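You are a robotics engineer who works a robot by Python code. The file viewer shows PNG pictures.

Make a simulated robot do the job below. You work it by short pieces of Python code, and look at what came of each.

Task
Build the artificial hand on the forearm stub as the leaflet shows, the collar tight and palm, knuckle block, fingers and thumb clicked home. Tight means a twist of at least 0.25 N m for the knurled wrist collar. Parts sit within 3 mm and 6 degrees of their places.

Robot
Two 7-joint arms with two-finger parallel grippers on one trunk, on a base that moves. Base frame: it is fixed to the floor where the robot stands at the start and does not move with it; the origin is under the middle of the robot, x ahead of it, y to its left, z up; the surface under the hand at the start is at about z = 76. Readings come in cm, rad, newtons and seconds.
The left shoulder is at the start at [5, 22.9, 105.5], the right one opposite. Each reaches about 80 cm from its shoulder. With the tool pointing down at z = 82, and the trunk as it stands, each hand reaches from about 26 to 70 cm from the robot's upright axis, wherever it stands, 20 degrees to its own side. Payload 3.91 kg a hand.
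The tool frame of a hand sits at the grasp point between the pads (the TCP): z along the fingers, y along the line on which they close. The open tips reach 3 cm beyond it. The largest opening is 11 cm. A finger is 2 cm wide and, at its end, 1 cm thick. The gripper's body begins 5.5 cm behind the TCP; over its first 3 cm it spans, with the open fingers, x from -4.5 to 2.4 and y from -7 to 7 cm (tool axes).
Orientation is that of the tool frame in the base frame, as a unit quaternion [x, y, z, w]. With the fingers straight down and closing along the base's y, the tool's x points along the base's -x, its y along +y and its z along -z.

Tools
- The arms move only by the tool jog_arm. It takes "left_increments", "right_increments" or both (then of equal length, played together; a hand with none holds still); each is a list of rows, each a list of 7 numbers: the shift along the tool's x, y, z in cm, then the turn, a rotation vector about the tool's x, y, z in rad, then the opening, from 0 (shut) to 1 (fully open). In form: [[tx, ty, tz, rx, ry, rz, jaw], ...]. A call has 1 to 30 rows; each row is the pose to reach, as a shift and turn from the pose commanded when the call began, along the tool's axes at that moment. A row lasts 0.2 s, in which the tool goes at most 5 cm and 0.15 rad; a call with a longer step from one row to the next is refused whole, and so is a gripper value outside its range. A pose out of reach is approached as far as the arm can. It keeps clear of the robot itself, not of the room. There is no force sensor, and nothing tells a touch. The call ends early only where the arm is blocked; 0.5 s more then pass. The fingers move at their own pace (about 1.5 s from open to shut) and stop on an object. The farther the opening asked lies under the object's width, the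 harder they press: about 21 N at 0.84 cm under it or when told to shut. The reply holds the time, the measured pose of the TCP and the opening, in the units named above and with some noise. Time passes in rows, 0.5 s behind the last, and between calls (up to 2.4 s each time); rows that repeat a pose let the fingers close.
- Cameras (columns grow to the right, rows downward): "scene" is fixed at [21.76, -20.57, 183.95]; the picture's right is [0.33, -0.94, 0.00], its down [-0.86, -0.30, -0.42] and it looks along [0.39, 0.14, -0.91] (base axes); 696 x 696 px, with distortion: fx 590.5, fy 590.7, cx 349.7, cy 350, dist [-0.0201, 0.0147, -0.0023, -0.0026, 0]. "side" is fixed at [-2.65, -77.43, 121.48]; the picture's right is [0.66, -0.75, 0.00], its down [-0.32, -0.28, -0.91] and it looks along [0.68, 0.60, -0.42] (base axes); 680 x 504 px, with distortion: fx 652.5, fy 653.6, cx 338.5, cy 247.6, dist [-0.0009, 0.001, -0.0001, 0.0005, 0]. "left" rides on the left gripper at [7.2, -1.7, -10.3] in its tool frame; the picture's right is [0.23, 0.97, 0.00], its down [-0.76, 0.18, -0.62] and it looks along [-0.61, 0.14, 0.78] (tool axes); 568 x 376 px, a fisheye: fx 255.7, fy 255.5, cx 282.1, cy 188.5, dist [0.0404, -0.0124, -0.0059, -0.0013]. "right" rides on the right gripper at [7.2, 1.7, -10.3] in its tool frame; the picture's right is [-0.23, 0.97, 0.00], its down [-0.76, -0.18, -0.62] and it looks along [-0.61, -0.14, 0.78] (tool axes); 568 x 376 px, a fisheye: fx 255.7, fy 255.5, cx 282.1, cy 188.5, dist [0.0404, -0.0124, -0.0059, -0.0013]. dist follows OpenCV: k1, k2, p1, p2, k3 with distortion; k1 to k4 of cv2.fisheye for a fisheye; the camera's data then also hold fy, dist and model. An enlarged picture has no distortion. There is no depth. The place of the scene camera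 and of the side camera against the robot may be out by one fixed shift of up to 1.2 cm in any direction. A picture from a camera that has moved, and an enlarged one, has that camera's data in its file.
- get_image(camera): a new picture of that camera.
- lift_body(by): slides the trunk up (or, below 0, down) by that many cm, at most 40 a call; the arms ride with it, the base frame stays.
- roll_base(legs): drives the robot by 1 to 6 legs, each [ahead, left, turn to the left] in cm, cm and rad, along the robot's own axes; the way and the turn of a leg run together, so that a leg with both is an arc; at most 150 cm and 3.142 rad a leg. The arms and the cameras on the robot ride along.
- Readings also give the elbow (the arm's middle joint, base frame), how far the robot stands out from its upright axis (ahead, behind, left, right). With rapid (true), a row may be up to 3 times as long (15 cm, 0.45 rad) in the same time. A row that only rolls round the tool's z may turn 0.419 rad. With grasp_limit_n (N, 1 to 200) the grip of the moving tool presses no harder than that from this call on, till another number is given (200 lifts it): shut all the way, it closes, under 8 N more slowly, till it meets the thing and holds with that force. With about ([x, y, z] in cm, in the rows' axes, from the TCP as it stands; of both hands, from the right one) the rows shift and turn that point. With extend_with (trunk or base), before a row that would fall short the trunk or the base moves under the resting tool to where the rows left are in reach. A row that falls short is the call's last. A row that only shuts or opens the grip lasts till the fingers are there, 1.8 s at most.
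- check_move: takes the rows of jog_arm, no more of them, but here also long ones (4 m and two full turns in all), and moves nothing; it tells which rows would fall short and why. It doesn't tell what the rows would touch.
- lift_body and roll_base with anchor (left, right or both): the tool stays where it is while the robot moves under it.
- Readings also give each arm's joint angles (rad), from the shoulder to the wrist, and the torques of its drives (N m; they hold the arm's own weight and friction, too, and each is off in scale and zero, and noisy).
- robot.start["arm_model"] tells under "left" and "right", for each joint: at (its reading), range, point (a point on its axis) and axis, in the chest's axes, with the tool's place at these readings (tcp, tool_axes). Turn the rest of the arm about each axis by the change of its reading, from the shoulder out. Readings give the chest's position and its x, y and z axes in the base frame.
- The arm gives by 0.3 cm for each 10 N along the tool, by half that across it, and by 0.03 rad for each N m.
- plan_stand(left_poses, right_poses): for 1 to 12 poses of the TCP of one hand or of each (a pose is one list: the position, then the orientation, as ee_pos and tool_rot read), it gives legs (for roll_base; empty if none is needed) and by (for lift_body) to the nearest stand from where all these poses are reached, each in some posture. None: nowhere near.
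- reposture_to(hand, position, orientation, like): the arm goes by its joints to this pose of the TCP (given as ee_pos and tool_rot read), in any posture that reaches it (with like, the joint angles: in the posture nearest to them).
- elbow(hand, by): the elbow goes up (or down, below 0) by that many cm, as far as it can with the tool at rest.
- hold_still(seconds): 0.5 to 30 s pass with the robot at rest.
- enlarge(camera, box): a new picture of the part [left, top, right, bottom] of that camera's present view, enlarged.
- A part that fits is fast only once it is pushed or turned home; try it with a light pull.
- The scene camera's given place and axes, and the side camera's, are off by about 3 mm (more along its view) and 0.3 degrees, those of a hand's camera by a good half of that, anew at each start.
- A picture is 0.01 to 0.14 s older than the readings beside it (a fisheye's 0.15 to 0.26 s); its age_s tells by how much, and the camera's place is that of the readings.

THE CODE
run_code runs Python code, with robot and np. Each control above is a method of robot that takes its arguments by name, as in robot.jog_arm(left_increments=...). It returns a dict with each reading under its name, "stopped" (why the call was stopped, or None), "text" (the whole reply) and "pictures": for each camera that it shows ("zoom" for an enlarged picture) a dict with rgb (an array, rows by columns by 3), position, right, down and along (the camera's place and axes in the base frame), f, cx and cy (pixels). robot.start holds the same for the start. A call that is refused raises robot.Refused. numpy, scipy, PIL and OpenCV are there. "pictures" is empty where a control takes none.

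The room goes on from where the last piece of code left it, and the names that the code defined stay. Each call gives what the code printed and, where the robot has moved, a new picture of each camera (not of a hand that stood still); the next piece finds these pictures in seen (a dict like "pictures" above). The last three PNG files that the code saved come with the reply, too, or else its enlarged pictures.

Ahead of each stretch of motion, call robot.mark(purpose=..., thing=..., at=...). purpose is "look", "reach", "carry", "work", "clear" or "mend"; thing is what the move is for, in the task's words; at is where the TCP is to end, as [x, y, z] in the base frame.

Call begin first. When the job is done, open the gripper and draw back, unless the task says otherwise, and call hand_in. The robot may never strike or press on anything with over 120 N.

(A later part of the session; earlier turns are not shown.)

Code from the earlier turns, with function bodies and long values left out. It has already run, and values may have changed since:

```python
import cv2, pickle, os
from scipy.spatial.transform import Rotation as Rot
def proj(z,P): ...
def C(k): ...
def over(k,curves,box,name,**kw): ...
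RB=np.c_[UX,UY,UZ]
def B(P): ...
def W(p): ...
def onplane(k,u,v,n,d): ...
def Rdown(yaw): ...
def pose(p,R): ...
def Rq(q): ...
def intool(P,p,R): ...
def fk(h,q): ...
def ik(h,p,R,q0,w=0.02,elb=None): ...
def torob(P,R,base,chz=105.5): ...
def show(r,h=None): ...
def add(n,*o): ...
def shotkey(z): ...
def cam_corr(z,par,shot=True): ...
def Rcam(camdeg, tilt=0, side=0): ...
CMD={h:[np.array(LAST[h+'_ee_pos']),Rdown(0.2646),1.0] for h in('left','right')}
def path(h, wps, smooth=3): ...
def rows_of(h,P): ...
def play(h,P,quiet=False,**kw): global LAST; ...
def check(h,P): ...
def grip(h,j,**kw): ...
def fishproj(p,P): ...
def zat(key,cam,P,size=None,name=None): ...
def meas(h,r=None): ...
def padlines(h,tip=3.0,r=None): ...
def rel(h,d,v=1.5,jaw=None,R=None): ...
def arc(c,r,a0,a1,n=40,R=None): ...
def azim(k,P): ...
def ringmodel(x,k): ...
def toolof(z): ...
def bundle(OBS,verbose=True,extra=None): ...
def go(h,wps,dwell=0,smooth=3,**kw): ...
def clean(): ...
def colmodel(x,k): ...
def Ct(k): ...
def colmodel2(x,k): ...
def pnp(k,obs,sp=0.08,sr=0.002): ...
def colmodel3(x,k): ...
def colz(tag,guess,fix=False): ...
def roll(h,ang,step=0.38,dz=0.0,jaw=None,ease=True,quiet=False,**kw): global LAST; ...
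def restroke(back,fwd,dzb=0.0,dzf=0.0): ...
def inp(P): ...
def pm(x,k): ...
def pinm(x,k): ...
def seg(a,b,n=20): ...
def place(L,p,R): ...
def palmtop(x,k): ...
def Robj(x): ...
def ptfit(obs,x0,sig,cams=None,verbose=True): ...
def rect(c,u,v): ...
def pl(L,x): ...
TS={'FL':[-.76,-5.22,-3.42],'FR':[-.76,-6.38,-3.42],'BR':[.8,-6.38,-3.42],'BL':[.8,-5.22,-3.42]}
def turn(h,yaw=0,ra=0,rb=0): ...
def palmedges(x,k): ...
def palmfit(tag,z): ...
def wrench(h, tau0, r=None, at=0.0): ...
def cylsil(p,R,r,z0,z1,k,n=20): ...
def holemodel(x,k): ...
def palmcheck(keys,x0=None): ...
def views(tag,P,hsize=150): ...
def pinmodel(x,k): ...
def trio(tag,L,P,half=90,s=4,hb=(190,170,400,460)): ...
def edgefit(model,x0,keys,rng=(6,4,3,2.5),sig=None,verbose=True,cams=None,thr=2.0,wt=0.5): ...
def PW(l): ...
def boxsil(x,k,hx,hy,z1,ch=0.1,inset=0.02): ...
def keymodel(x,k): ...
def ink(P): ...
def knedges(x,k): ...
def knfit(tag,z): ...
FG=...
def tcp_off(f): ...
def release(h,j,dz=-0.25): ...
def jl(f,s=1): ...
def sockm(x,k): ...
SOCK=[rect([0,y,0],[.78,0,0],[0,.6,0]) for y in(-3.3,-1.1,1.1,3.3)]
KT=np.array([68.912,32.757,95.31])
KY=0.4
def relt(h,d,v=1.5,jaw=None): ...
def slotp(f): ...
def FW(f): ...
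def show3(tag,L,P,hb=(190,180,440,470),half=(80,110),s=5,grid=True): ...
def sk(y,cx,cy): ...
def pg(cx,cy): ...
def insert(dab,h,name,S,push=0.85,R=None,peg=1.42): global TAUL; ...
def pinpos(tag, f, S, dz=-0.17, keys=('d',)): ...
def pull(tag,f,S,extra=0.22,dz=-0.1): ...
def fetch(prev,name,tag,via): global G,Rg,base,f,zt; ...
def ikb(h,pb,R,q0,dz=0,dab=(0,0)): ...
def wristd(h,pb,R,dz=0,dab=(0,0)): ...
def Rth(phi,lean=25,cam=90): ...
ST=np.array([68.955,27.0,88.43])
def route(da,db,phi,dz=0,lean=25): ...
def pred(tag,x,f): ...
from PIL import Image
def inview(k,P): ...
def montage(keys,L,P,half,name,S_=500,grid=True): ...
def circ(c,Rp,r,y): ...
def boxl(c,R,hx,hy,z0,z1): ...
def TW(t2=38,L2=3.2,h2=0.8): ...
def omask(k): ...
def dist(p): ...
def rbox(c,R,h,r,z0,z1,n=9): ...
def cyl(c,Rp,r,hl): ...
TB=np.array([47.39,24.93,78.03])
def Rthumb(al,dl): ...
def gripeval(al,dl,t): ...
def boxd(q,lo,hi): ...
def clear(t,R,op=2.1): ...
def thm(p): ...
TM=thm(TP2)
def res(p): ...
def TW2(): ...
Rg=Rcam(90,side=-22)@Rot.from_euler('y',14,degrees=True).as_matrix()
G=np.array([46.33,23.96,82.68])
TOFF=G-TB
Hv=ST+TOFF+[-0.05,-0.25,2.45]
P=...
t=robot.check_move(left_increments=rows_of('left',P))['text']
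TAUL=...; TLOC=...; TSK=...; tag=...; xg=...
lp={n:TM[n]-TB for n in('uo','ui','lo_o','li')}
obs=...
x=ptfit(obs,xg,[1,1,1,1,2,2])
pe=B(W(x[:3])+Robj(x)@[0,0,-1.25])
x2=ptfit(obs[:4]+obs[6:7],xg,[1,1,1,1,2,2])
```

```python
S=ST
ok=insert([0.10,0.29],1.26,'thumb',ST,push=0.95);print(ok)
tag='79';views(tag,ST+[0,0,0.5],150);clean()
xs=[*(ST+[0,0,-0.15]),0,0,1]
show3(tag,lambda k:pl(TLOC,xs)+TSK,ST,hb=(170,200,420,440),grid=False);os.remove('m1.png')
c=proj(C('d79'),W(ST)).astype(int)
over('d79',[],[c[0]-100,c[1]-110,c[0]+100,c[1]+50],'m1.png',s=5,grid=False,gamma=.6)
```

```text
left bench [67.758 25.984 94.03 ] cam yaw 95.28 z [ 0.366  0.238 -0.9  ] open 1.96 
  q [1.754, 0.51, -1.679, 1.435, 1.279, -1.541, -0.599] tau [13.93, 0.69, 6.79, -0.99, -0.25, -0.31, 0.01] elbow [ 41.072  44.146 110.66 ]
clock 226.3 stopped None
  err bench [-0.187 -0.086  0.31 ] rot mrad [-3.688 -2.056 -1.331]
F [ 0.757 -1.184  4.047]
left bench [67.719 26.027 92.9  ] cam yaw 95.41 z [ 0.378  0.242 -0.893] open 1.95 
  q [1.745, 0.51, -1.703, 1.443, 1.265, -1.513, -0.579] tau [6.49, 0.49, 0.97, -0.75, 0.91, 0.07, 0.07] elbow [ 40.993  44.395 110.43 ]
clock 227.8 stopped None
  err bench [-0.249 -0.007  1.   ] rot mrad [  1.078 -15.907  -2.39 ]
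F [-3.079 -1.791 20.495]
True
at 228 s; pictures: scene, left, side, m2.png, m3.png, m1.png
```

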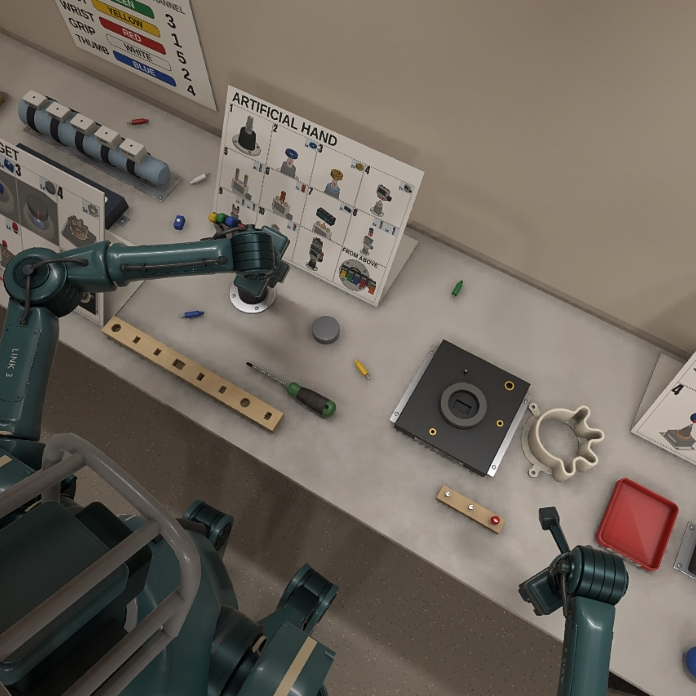

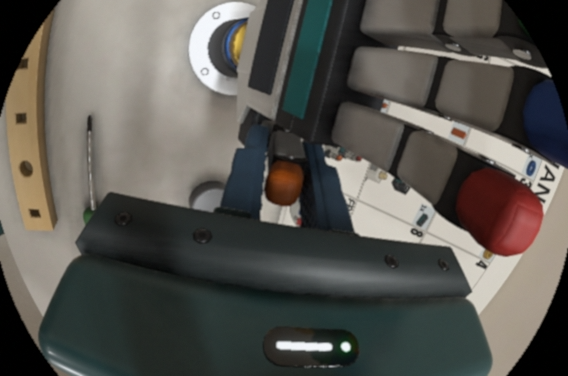

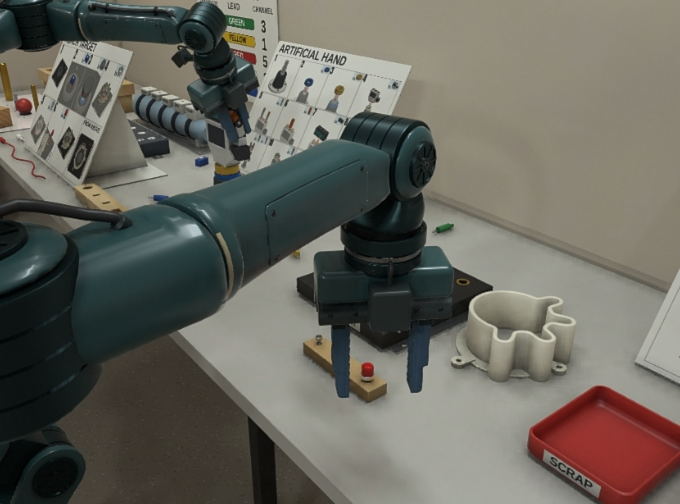

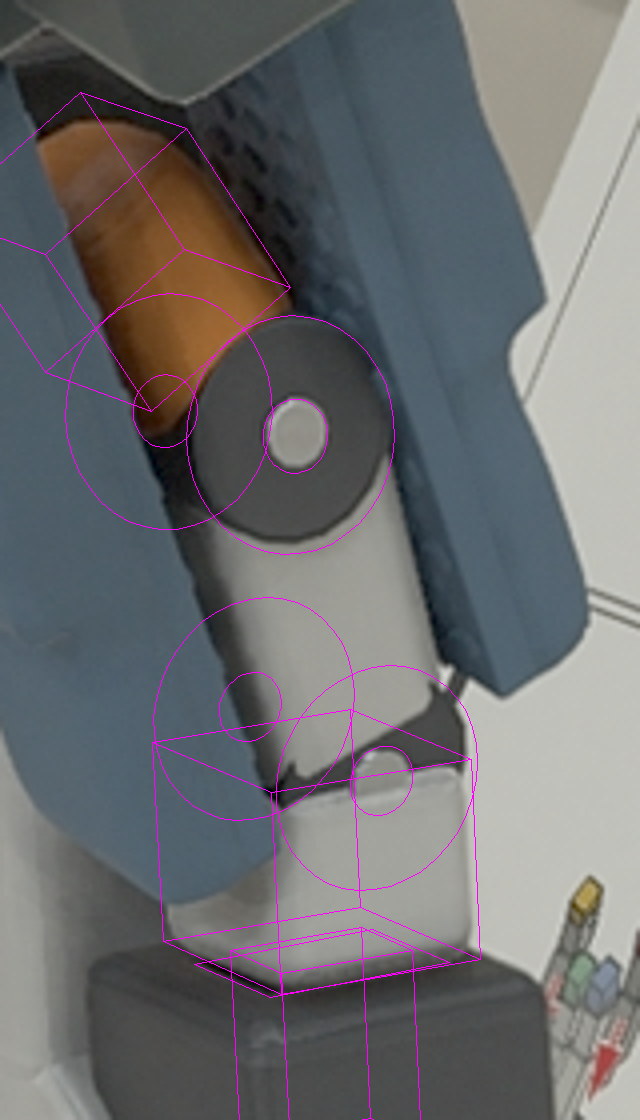

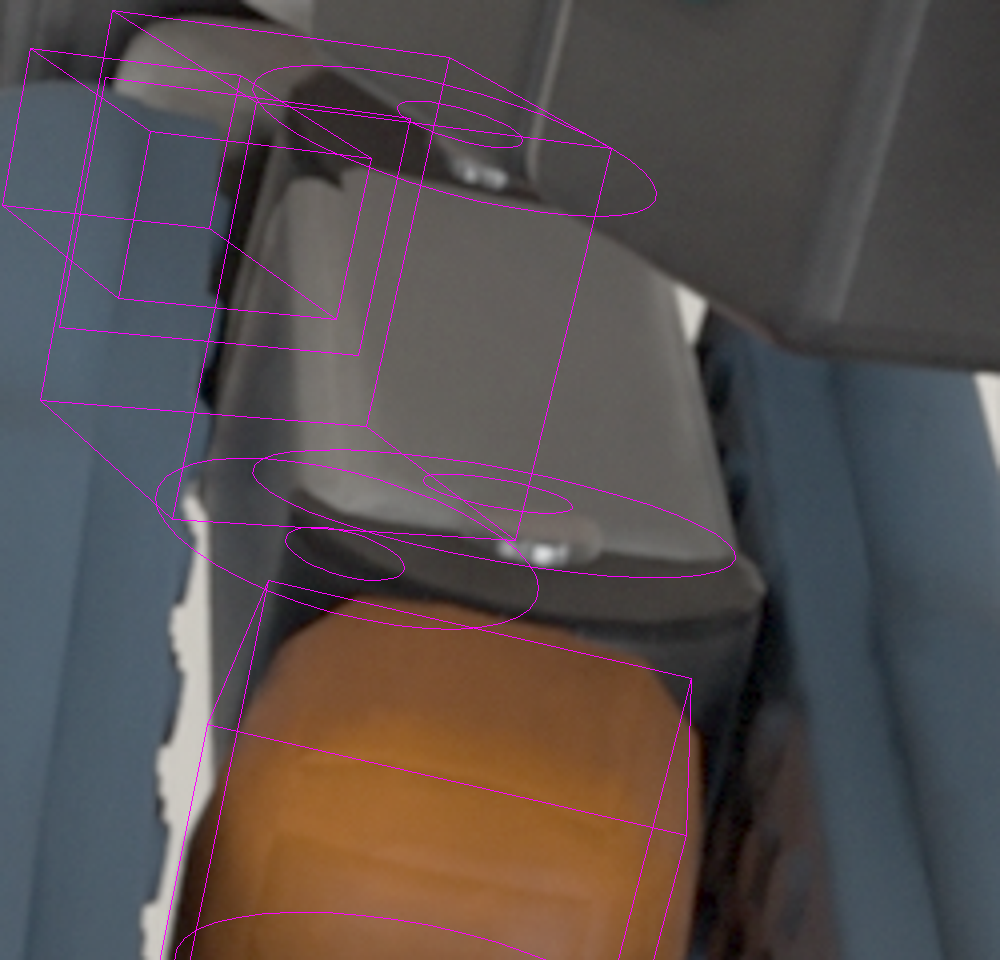

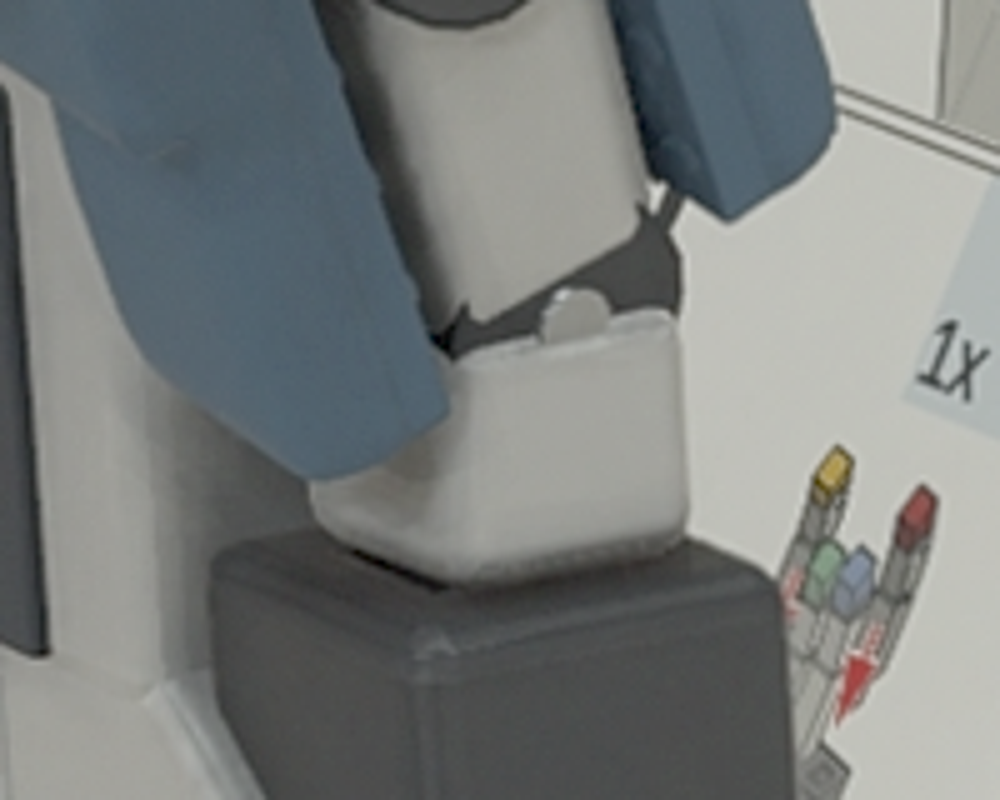

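```python
r=go('left',[rel('left',[-0.08,0,1.2],0.45)],smooth=1);print(wrench('left',TAUL,at=7))
zat('d80','side',W(ST+[0,0,1.5]),name='d.png');clean()
def thpin(k):
    def m(x,k):
        t=np.linspace(0,2*np.pi,30);return [W(ST+lp['uo']+[x[0],0,x[1]]+np.c_[0.26*np.cos(t),0*t,0.26*np.sin(t)])]
    return edgefit(m,[0.08,-0.15],[k],rng=(8,5,3,2),sig=[.3,.5])
thpin('d79');thpin('d80')
c=proj(C('d80'),W(ST)).astype(int)
over('d80',[],[c[0]-100,c[1]-110,c[0]+100,c[1]+50],'m1.png',s=5,grid=False,gamma=.6)
```

```text
left bench [67.925 26.016 93.12 ] cam yaw 95.26 z [ 0.365  0.237 -0.901] open 1.95 
  q [1.747, 0.508, -1.698, 1.436, 1.278, -1.52, -0.59] tau [17.19, 0.53, 8.48, -2.14, -0.85, -0.49, -0.04] elbow [ 41.188  44.178 110.22 ]
clock 228.6 stopped None
  err bench [ 0.037 -0.018  0.02 ] rot mrad [-5.221 -0.852 -1.471]
[ 1.467 -1.736 -1.936]
fit [ 0.095 -0.107] median px 0.25 n 30
fit [ 0.116 -0.082] median px 0.21 n 30
at 229 s; pictures: scene, side, m1.png
```

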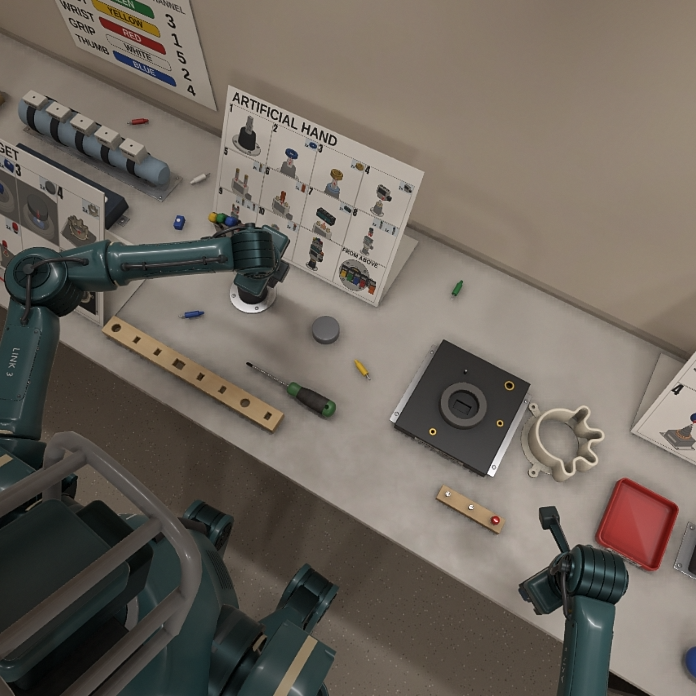

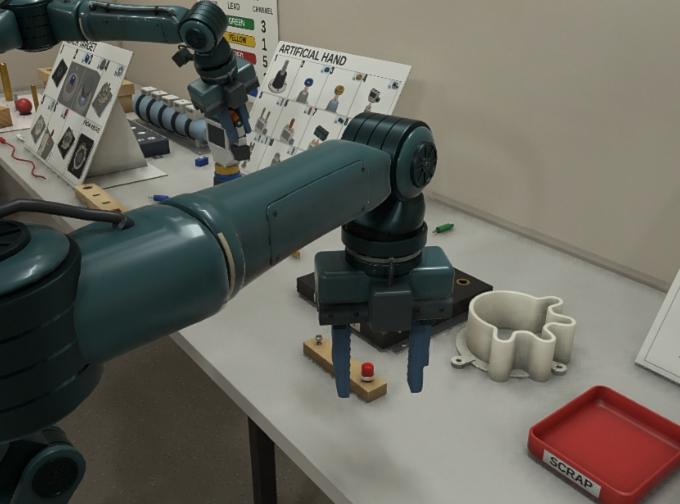

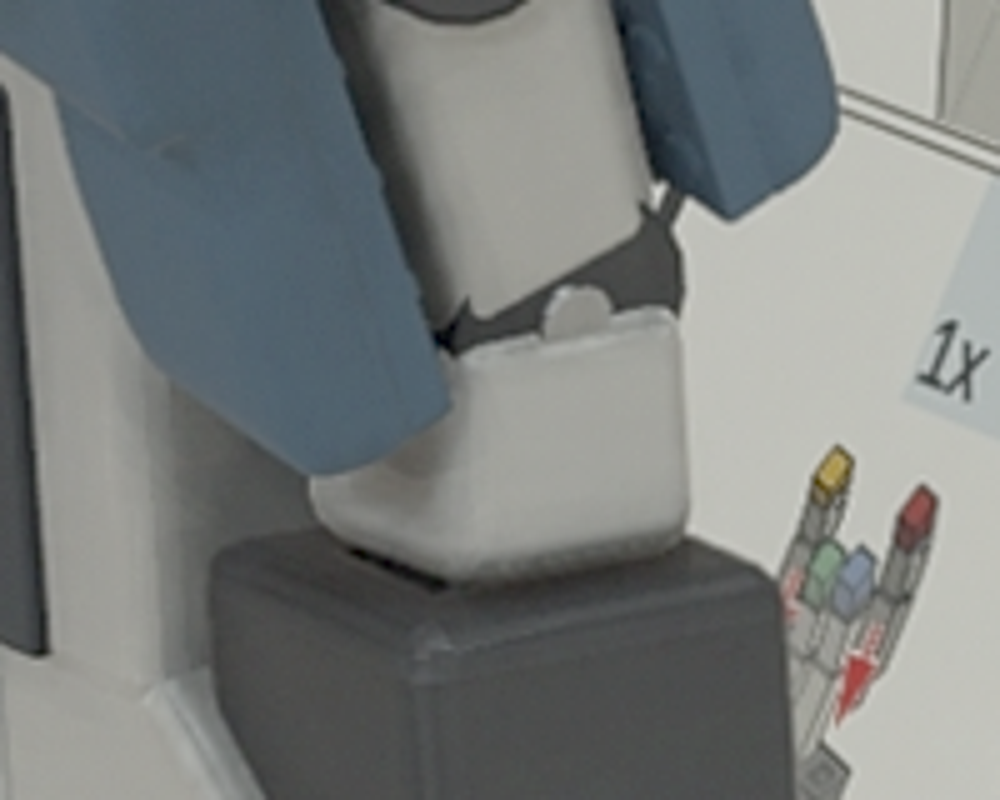

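```python
r=go('left',[rel('left',[0,0,0.18],0.45)],smooth=1);print(wrench('left',TAUL,at=7))
zat('d81','side',W(ST+[0,0,1.5]),name='d.png');clean()
thpin('d81')
c=proj(C('d81'),W(ST)).astype(int)
over('d81',[],[c[0]-100,c[1]-110,c[0]+100,c[1]+50],'m1.png',s=5,grid=False,gamma=.6)
```

```text
left bench [67.952 26.032 93.14 ] cam yaw 95.05 z [ 0.361  0.235 -0.902] open 1.95 
  q [1.747, 0.508, -1.696, 1.431, 1.285, -1.52, -0.597] tau [19.02, 1.02, 9.83, -2.8, -1.51, -0.54, -0.07] elbow [ 41.188  44.178 110.22 ]
clock 229.0 stopped None
  err bench [ 0.065 -0.003 -0.14 ] rot mrad [-6.584  3.479 -4.076]
[ 0.837 -2.521 -5.711]
fit [ 0.139 -0.051] median px 0.24 n 30
at 229 s; pictures: scene, side, m1.png
```

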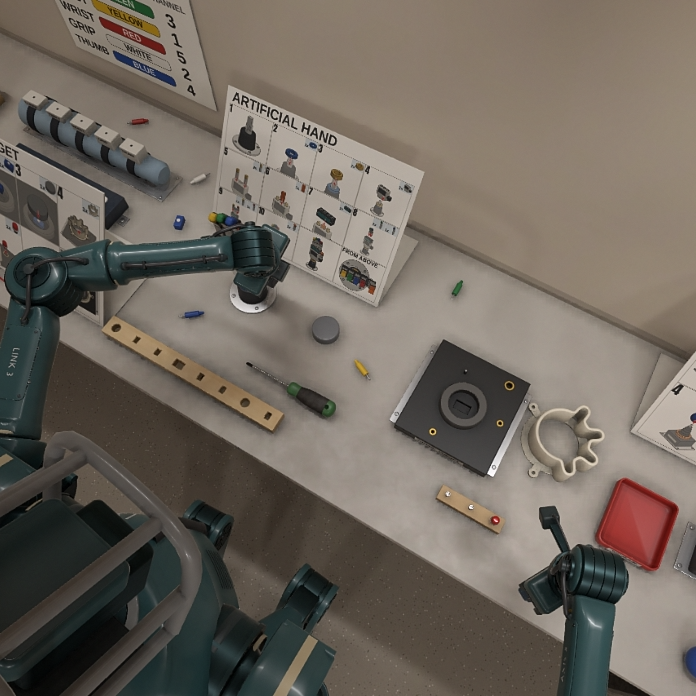

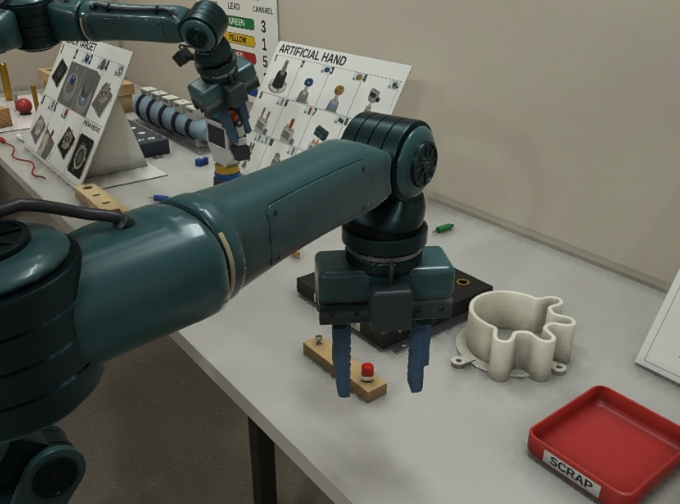

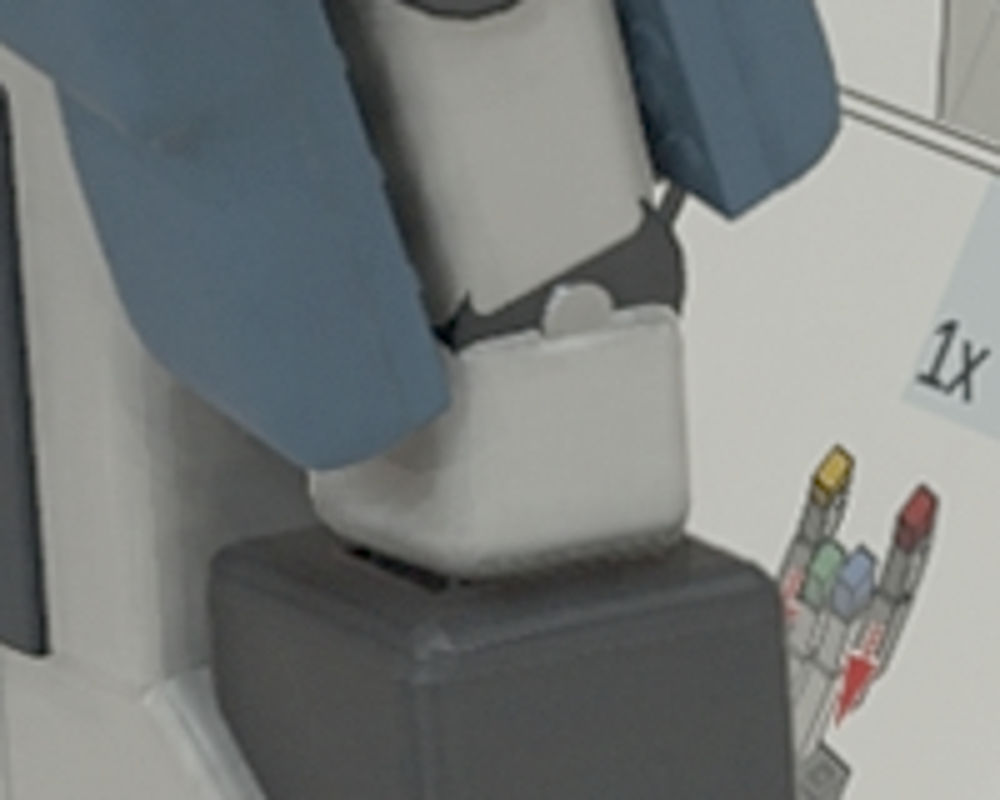

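```python
r=go('left',[rel('left',[-0.04,0.03,0.17],0.45)],smooth=1,dwell=6);print(wrench('left',TAUL,at=7))
zat('d82','side',W(ST+[0,0,1.5]),name='d.png');clean()
thpin('d82')
c=proj(C('d82'),W(ST)).astype(int)
over('d82',[],[c[0]-100,c[1]-110,c[0]+100,c[1]+50],'m1.png',s=5,grid=False,gamma=.6)
```

```text
left bench [67.951 26.041 93.15 ] cam yaw 95.05 z [ 0.361  0.235 -0.902] open 1.95 
  q [1.747, 0.51, -1.695, 1.433, 1.283, -1.52, -0.595] tau [19.22, 1.08, 9.94, -1.74, -1.3, -0.57, 0.01] elbow [ 41.293  44.27  110.37 ]
clock 230.5 stopped None
  err bench [ 0.103 -0.023 -0.3  ] rot mrad [-6.584  3.479 -4.076]
[ 1.922 -1.906 -6.278]
fit [ 0.138 -0.029] median px 0.24 n 30
at 231 s; pictures: scene, side, m1.png
```

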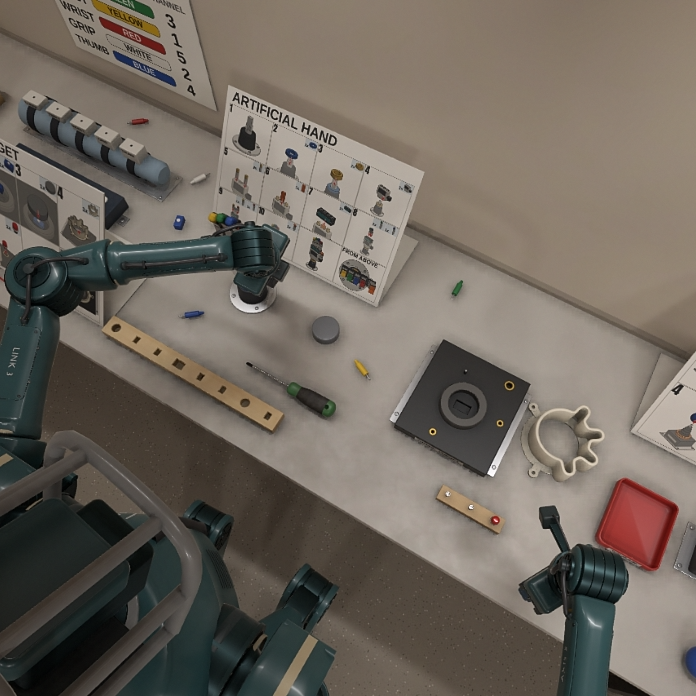

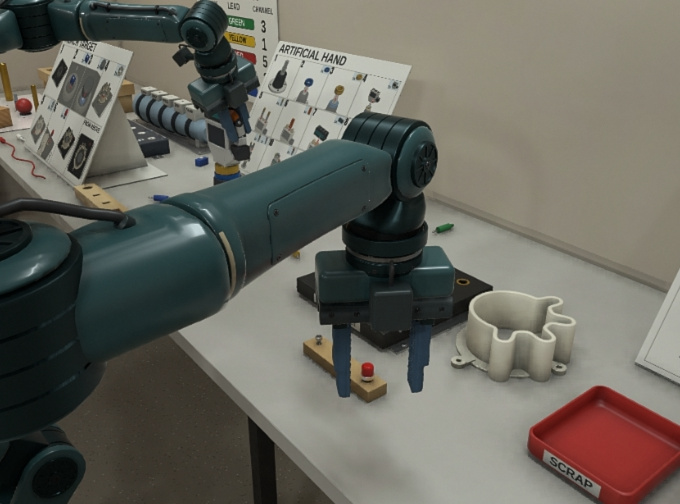

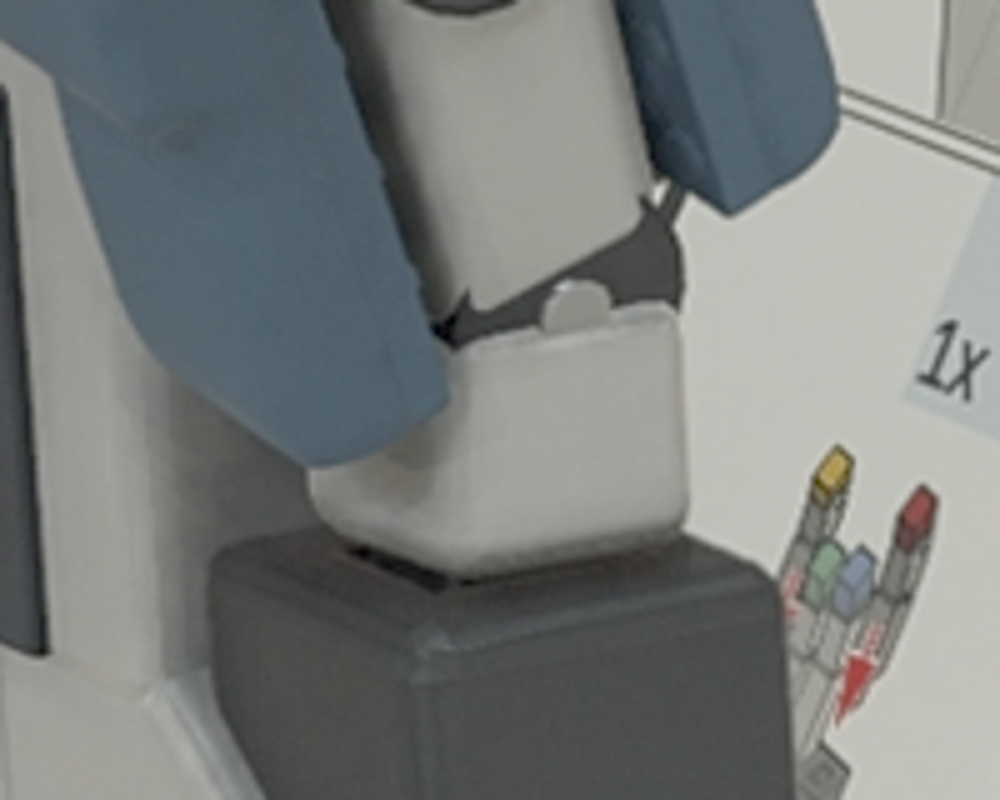

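```python
c=B(CMD['left'][0]);R0=CMD['left'][1]
robot.mark(purpose='work',thing='thumb',at=[float(v) for v in W([c[0],c[1],93.0])])
r=play('left',[(W([c[0]+.03,c[1],z]),R0,0.0) for z in(92.9,92.4,92.15,92.15)]);print(wrench('left',TAUL,at=7))
end=np.array([52,27,108.0])
robot.mark(purpose='clear',thing='thumb',at=[float(v) for v in W(end)])
p2=W([c[0],c[1]-0.03,92.8])
r=play('left',[(p2,R0,0.0),(p2,R0,0.33),(p2,R0,0.33),(p2,R0,0.33)])
if r['left_opening']>3.2:
    P=path('left',[relt('left',[0,0,-7.5],2.0),(W([58,24.5,104.5]),None,0.45,3.6),(W(end),None,0.6,3.6)])
    print(np.min([clear(B(p[0]),RB.T@p[1],11*p[2]) for p in P],0))
    t=robot.check_move(left_increments=rows_of('left',P))['text'];print(t)
    if 'every row' in t:
        r=play('left',P+[P[-1]])
        zat('d83','side',W(ST+[0,3,5]),150,name='d.png');zat('s83','scene',W(ST+[0,4,3]),130,name='s.png');zat('l83','left',W(KT+[0,-1,-3]),200,name='l.png')
```

```text
left bench [67.762 26.015 93.01 ] cam yaw 95.68 z [ 0.378  0.246 -0.893] open 1.95 
  q [1.742, 0.51, -1.698, 1.445, 1.26, -1.517, -0.578] tau [8.59, 0.46, 1.96, -0.06, 1.1, -0.11, 0.1] elbow [ 41.261  44.59  110.21 ]
clock 231.4 stopped None
  err bench [-0.116 -0.049  0.86 ] rot mrad [  3.259 -16.422   2.2  ]
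[-0.316 -0.86  16.452]
left bench [67.824 26.17  92.83 ] cam yaw 95.29 z [ 0.363  0.241 -0.9  ] open 3.68 
  q [1.74, 0.51, -1.695, 1.436, 1.272, -1.524, -0.59] tau [16.53, -0.18, 8.67, -1.07, -0.54, 0.04, 0.0] elbow [ 40.864  44.064 110.09 ]
clock 232.5 stopped None
  err bench [-0.024  0.135  0.03 ] rot mrad [-1.28   1.009 -0.48 ]
[0.74 1.69 2.93]
every row is in reach
left bench [ 52.002  27.244 108.17 ] cam yaw 95.31 z [ 0.358  0.244 -0.901] open 6.59 
  q [2.19, 0.723, -1.655, 1.93, 1.676, -1.808, -0.377] tau [10.97, -1.14, 7.09, -3.77, -0.61, -0.12, -0.03] elbow [ 33.72   49.822 120.19 ]
clock 235.5 stopped None
  err bench [0.002 0.244 0.17 ] rot mrad [2.333 5.608 0.797]
at 236 s; pictures: scene, left, side, d.png, s.png, l.png
```

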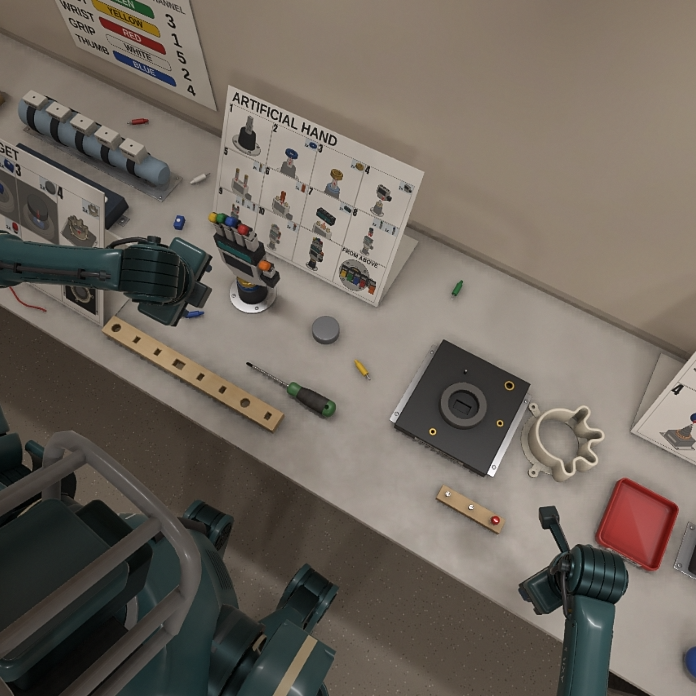

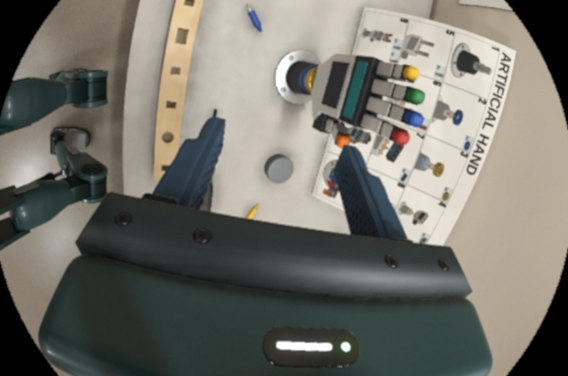

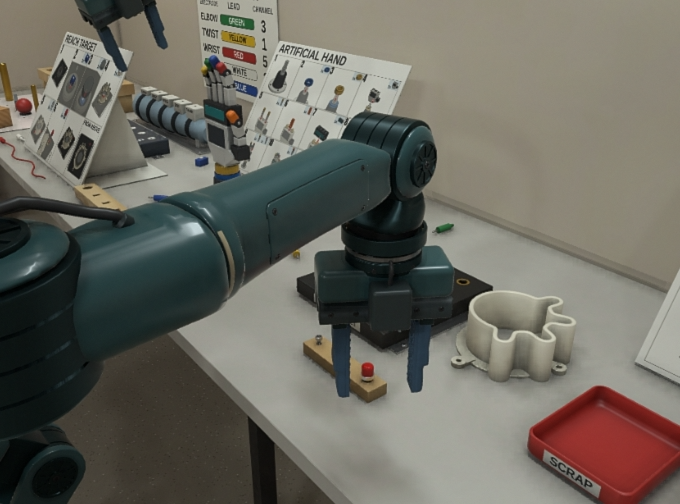

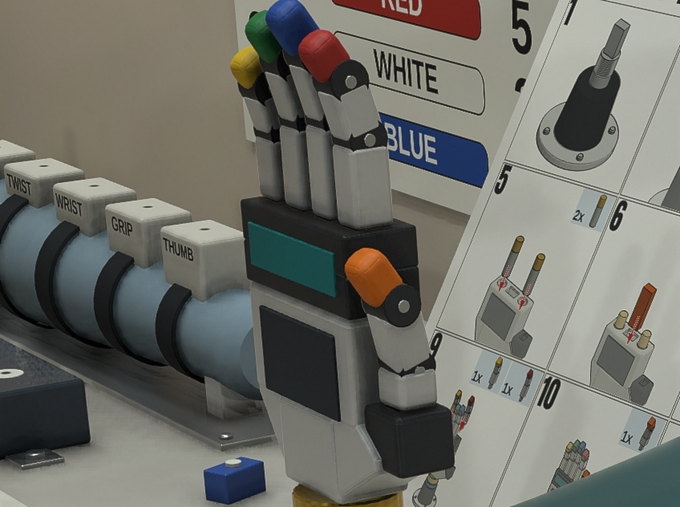

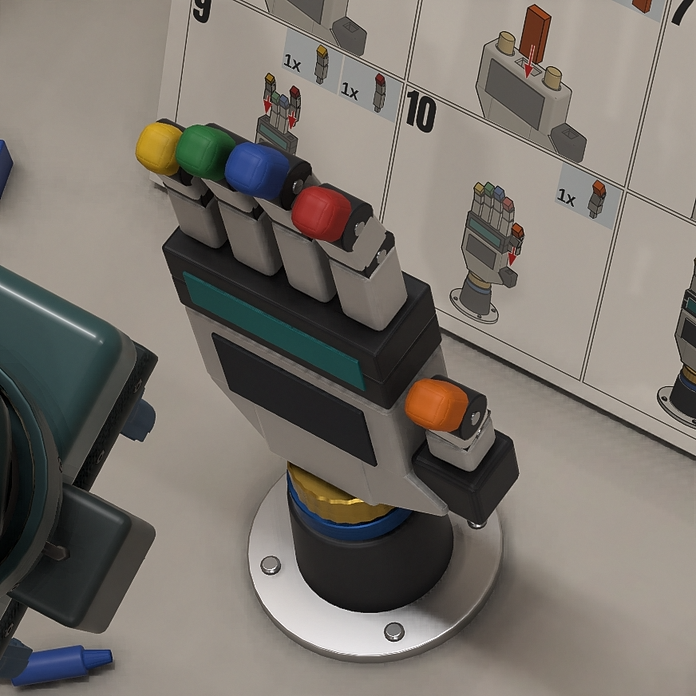

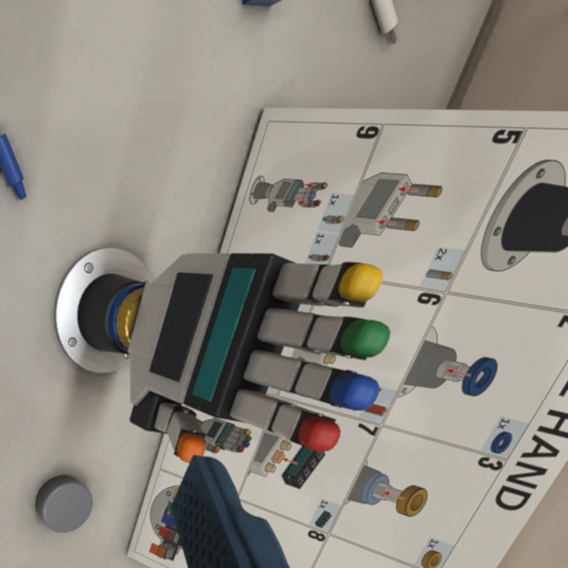

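```python
clean()
zat('d84','side',W(ST+[0,1.5,4]),name='d.png');clean()
thpin('d84');pinpos('84',FG['red'],slotp(FG['red']),-0.08);clean()
c=proj(C('d84'),W(KT)).astype(int);c2=proj(C('d84'),W(ST)).astype(int)
over('d84',[],[c[0]-130,c[1]-70,c2[0]+100,c2[1]+70],'m1.png',s=3,grid=False,gamma=.65)
now=robot.get_image(camera='scene')['pictures']['scene']['rgb'];st=robot.start['pictures']['scene']['rgb']
Image.fromarray(np.hstack([st,now])).save('m2.png')
z=robot.enlarge(camera='scene',box=[280,205,396,321])['pictures']['zoom'];Image.fromarray(z['rgb']).save('m3.png')
```

```text
fit [ 0.07  -0.114] median px 0.25 n 30
fit [68.859 95.243 -0.212] median px 0.2 n 30
base - socket a,z -0.076 -0.067 pitch -0.21
at 236 s; pictures: m1.png, m2.png, m3.png
```

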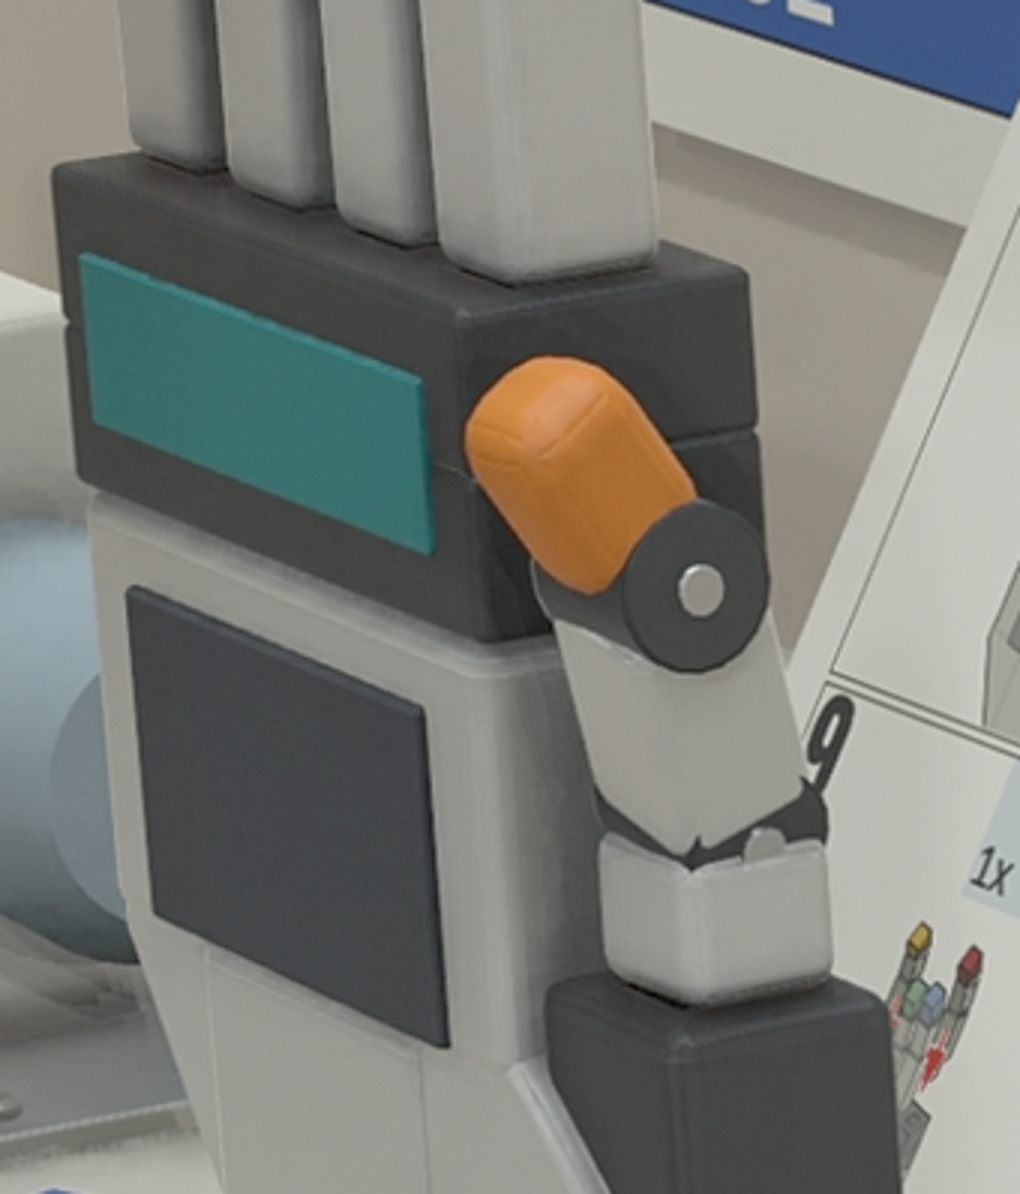

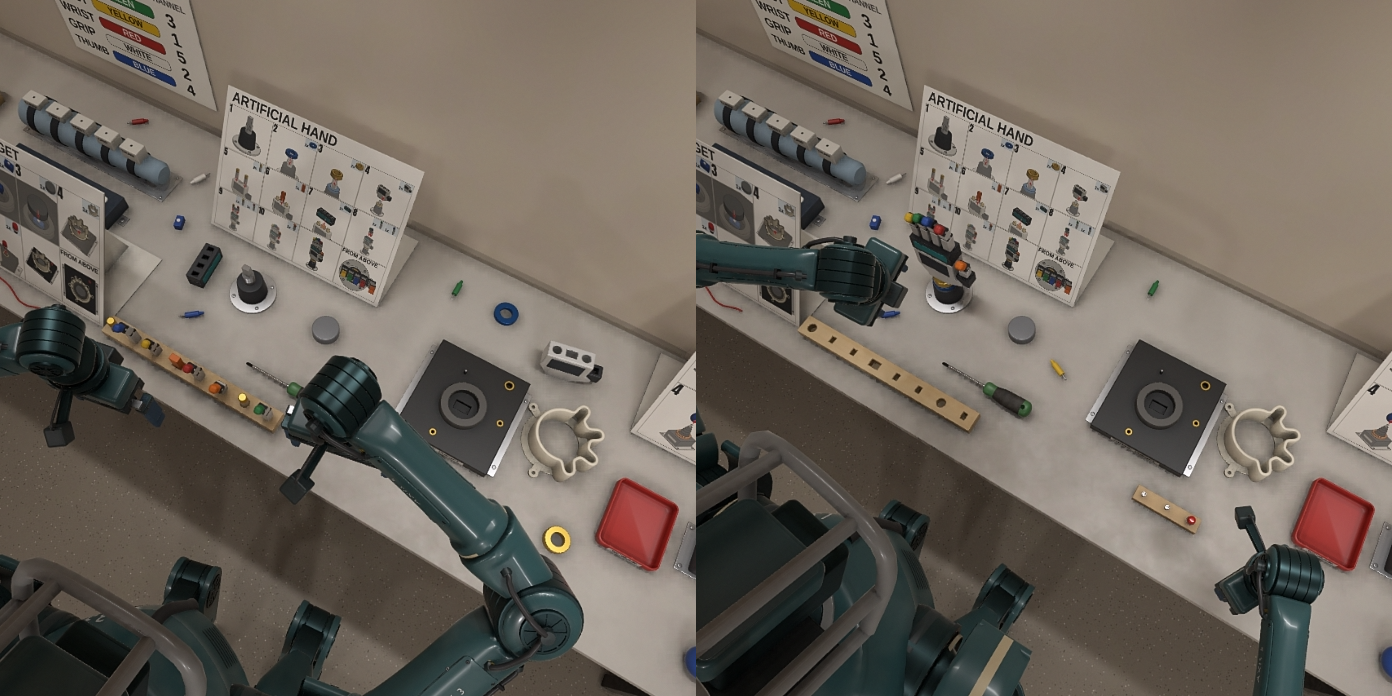

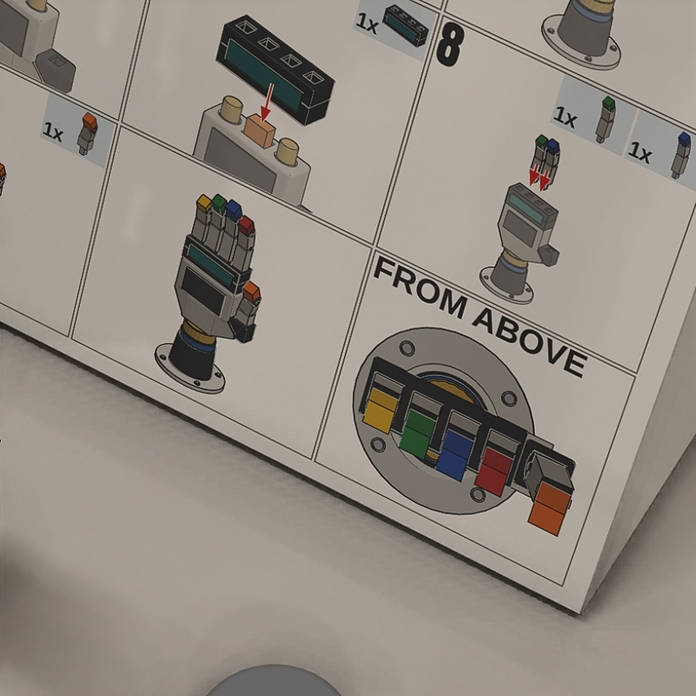

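Request:
hand_in()

```text
Handed in.
```

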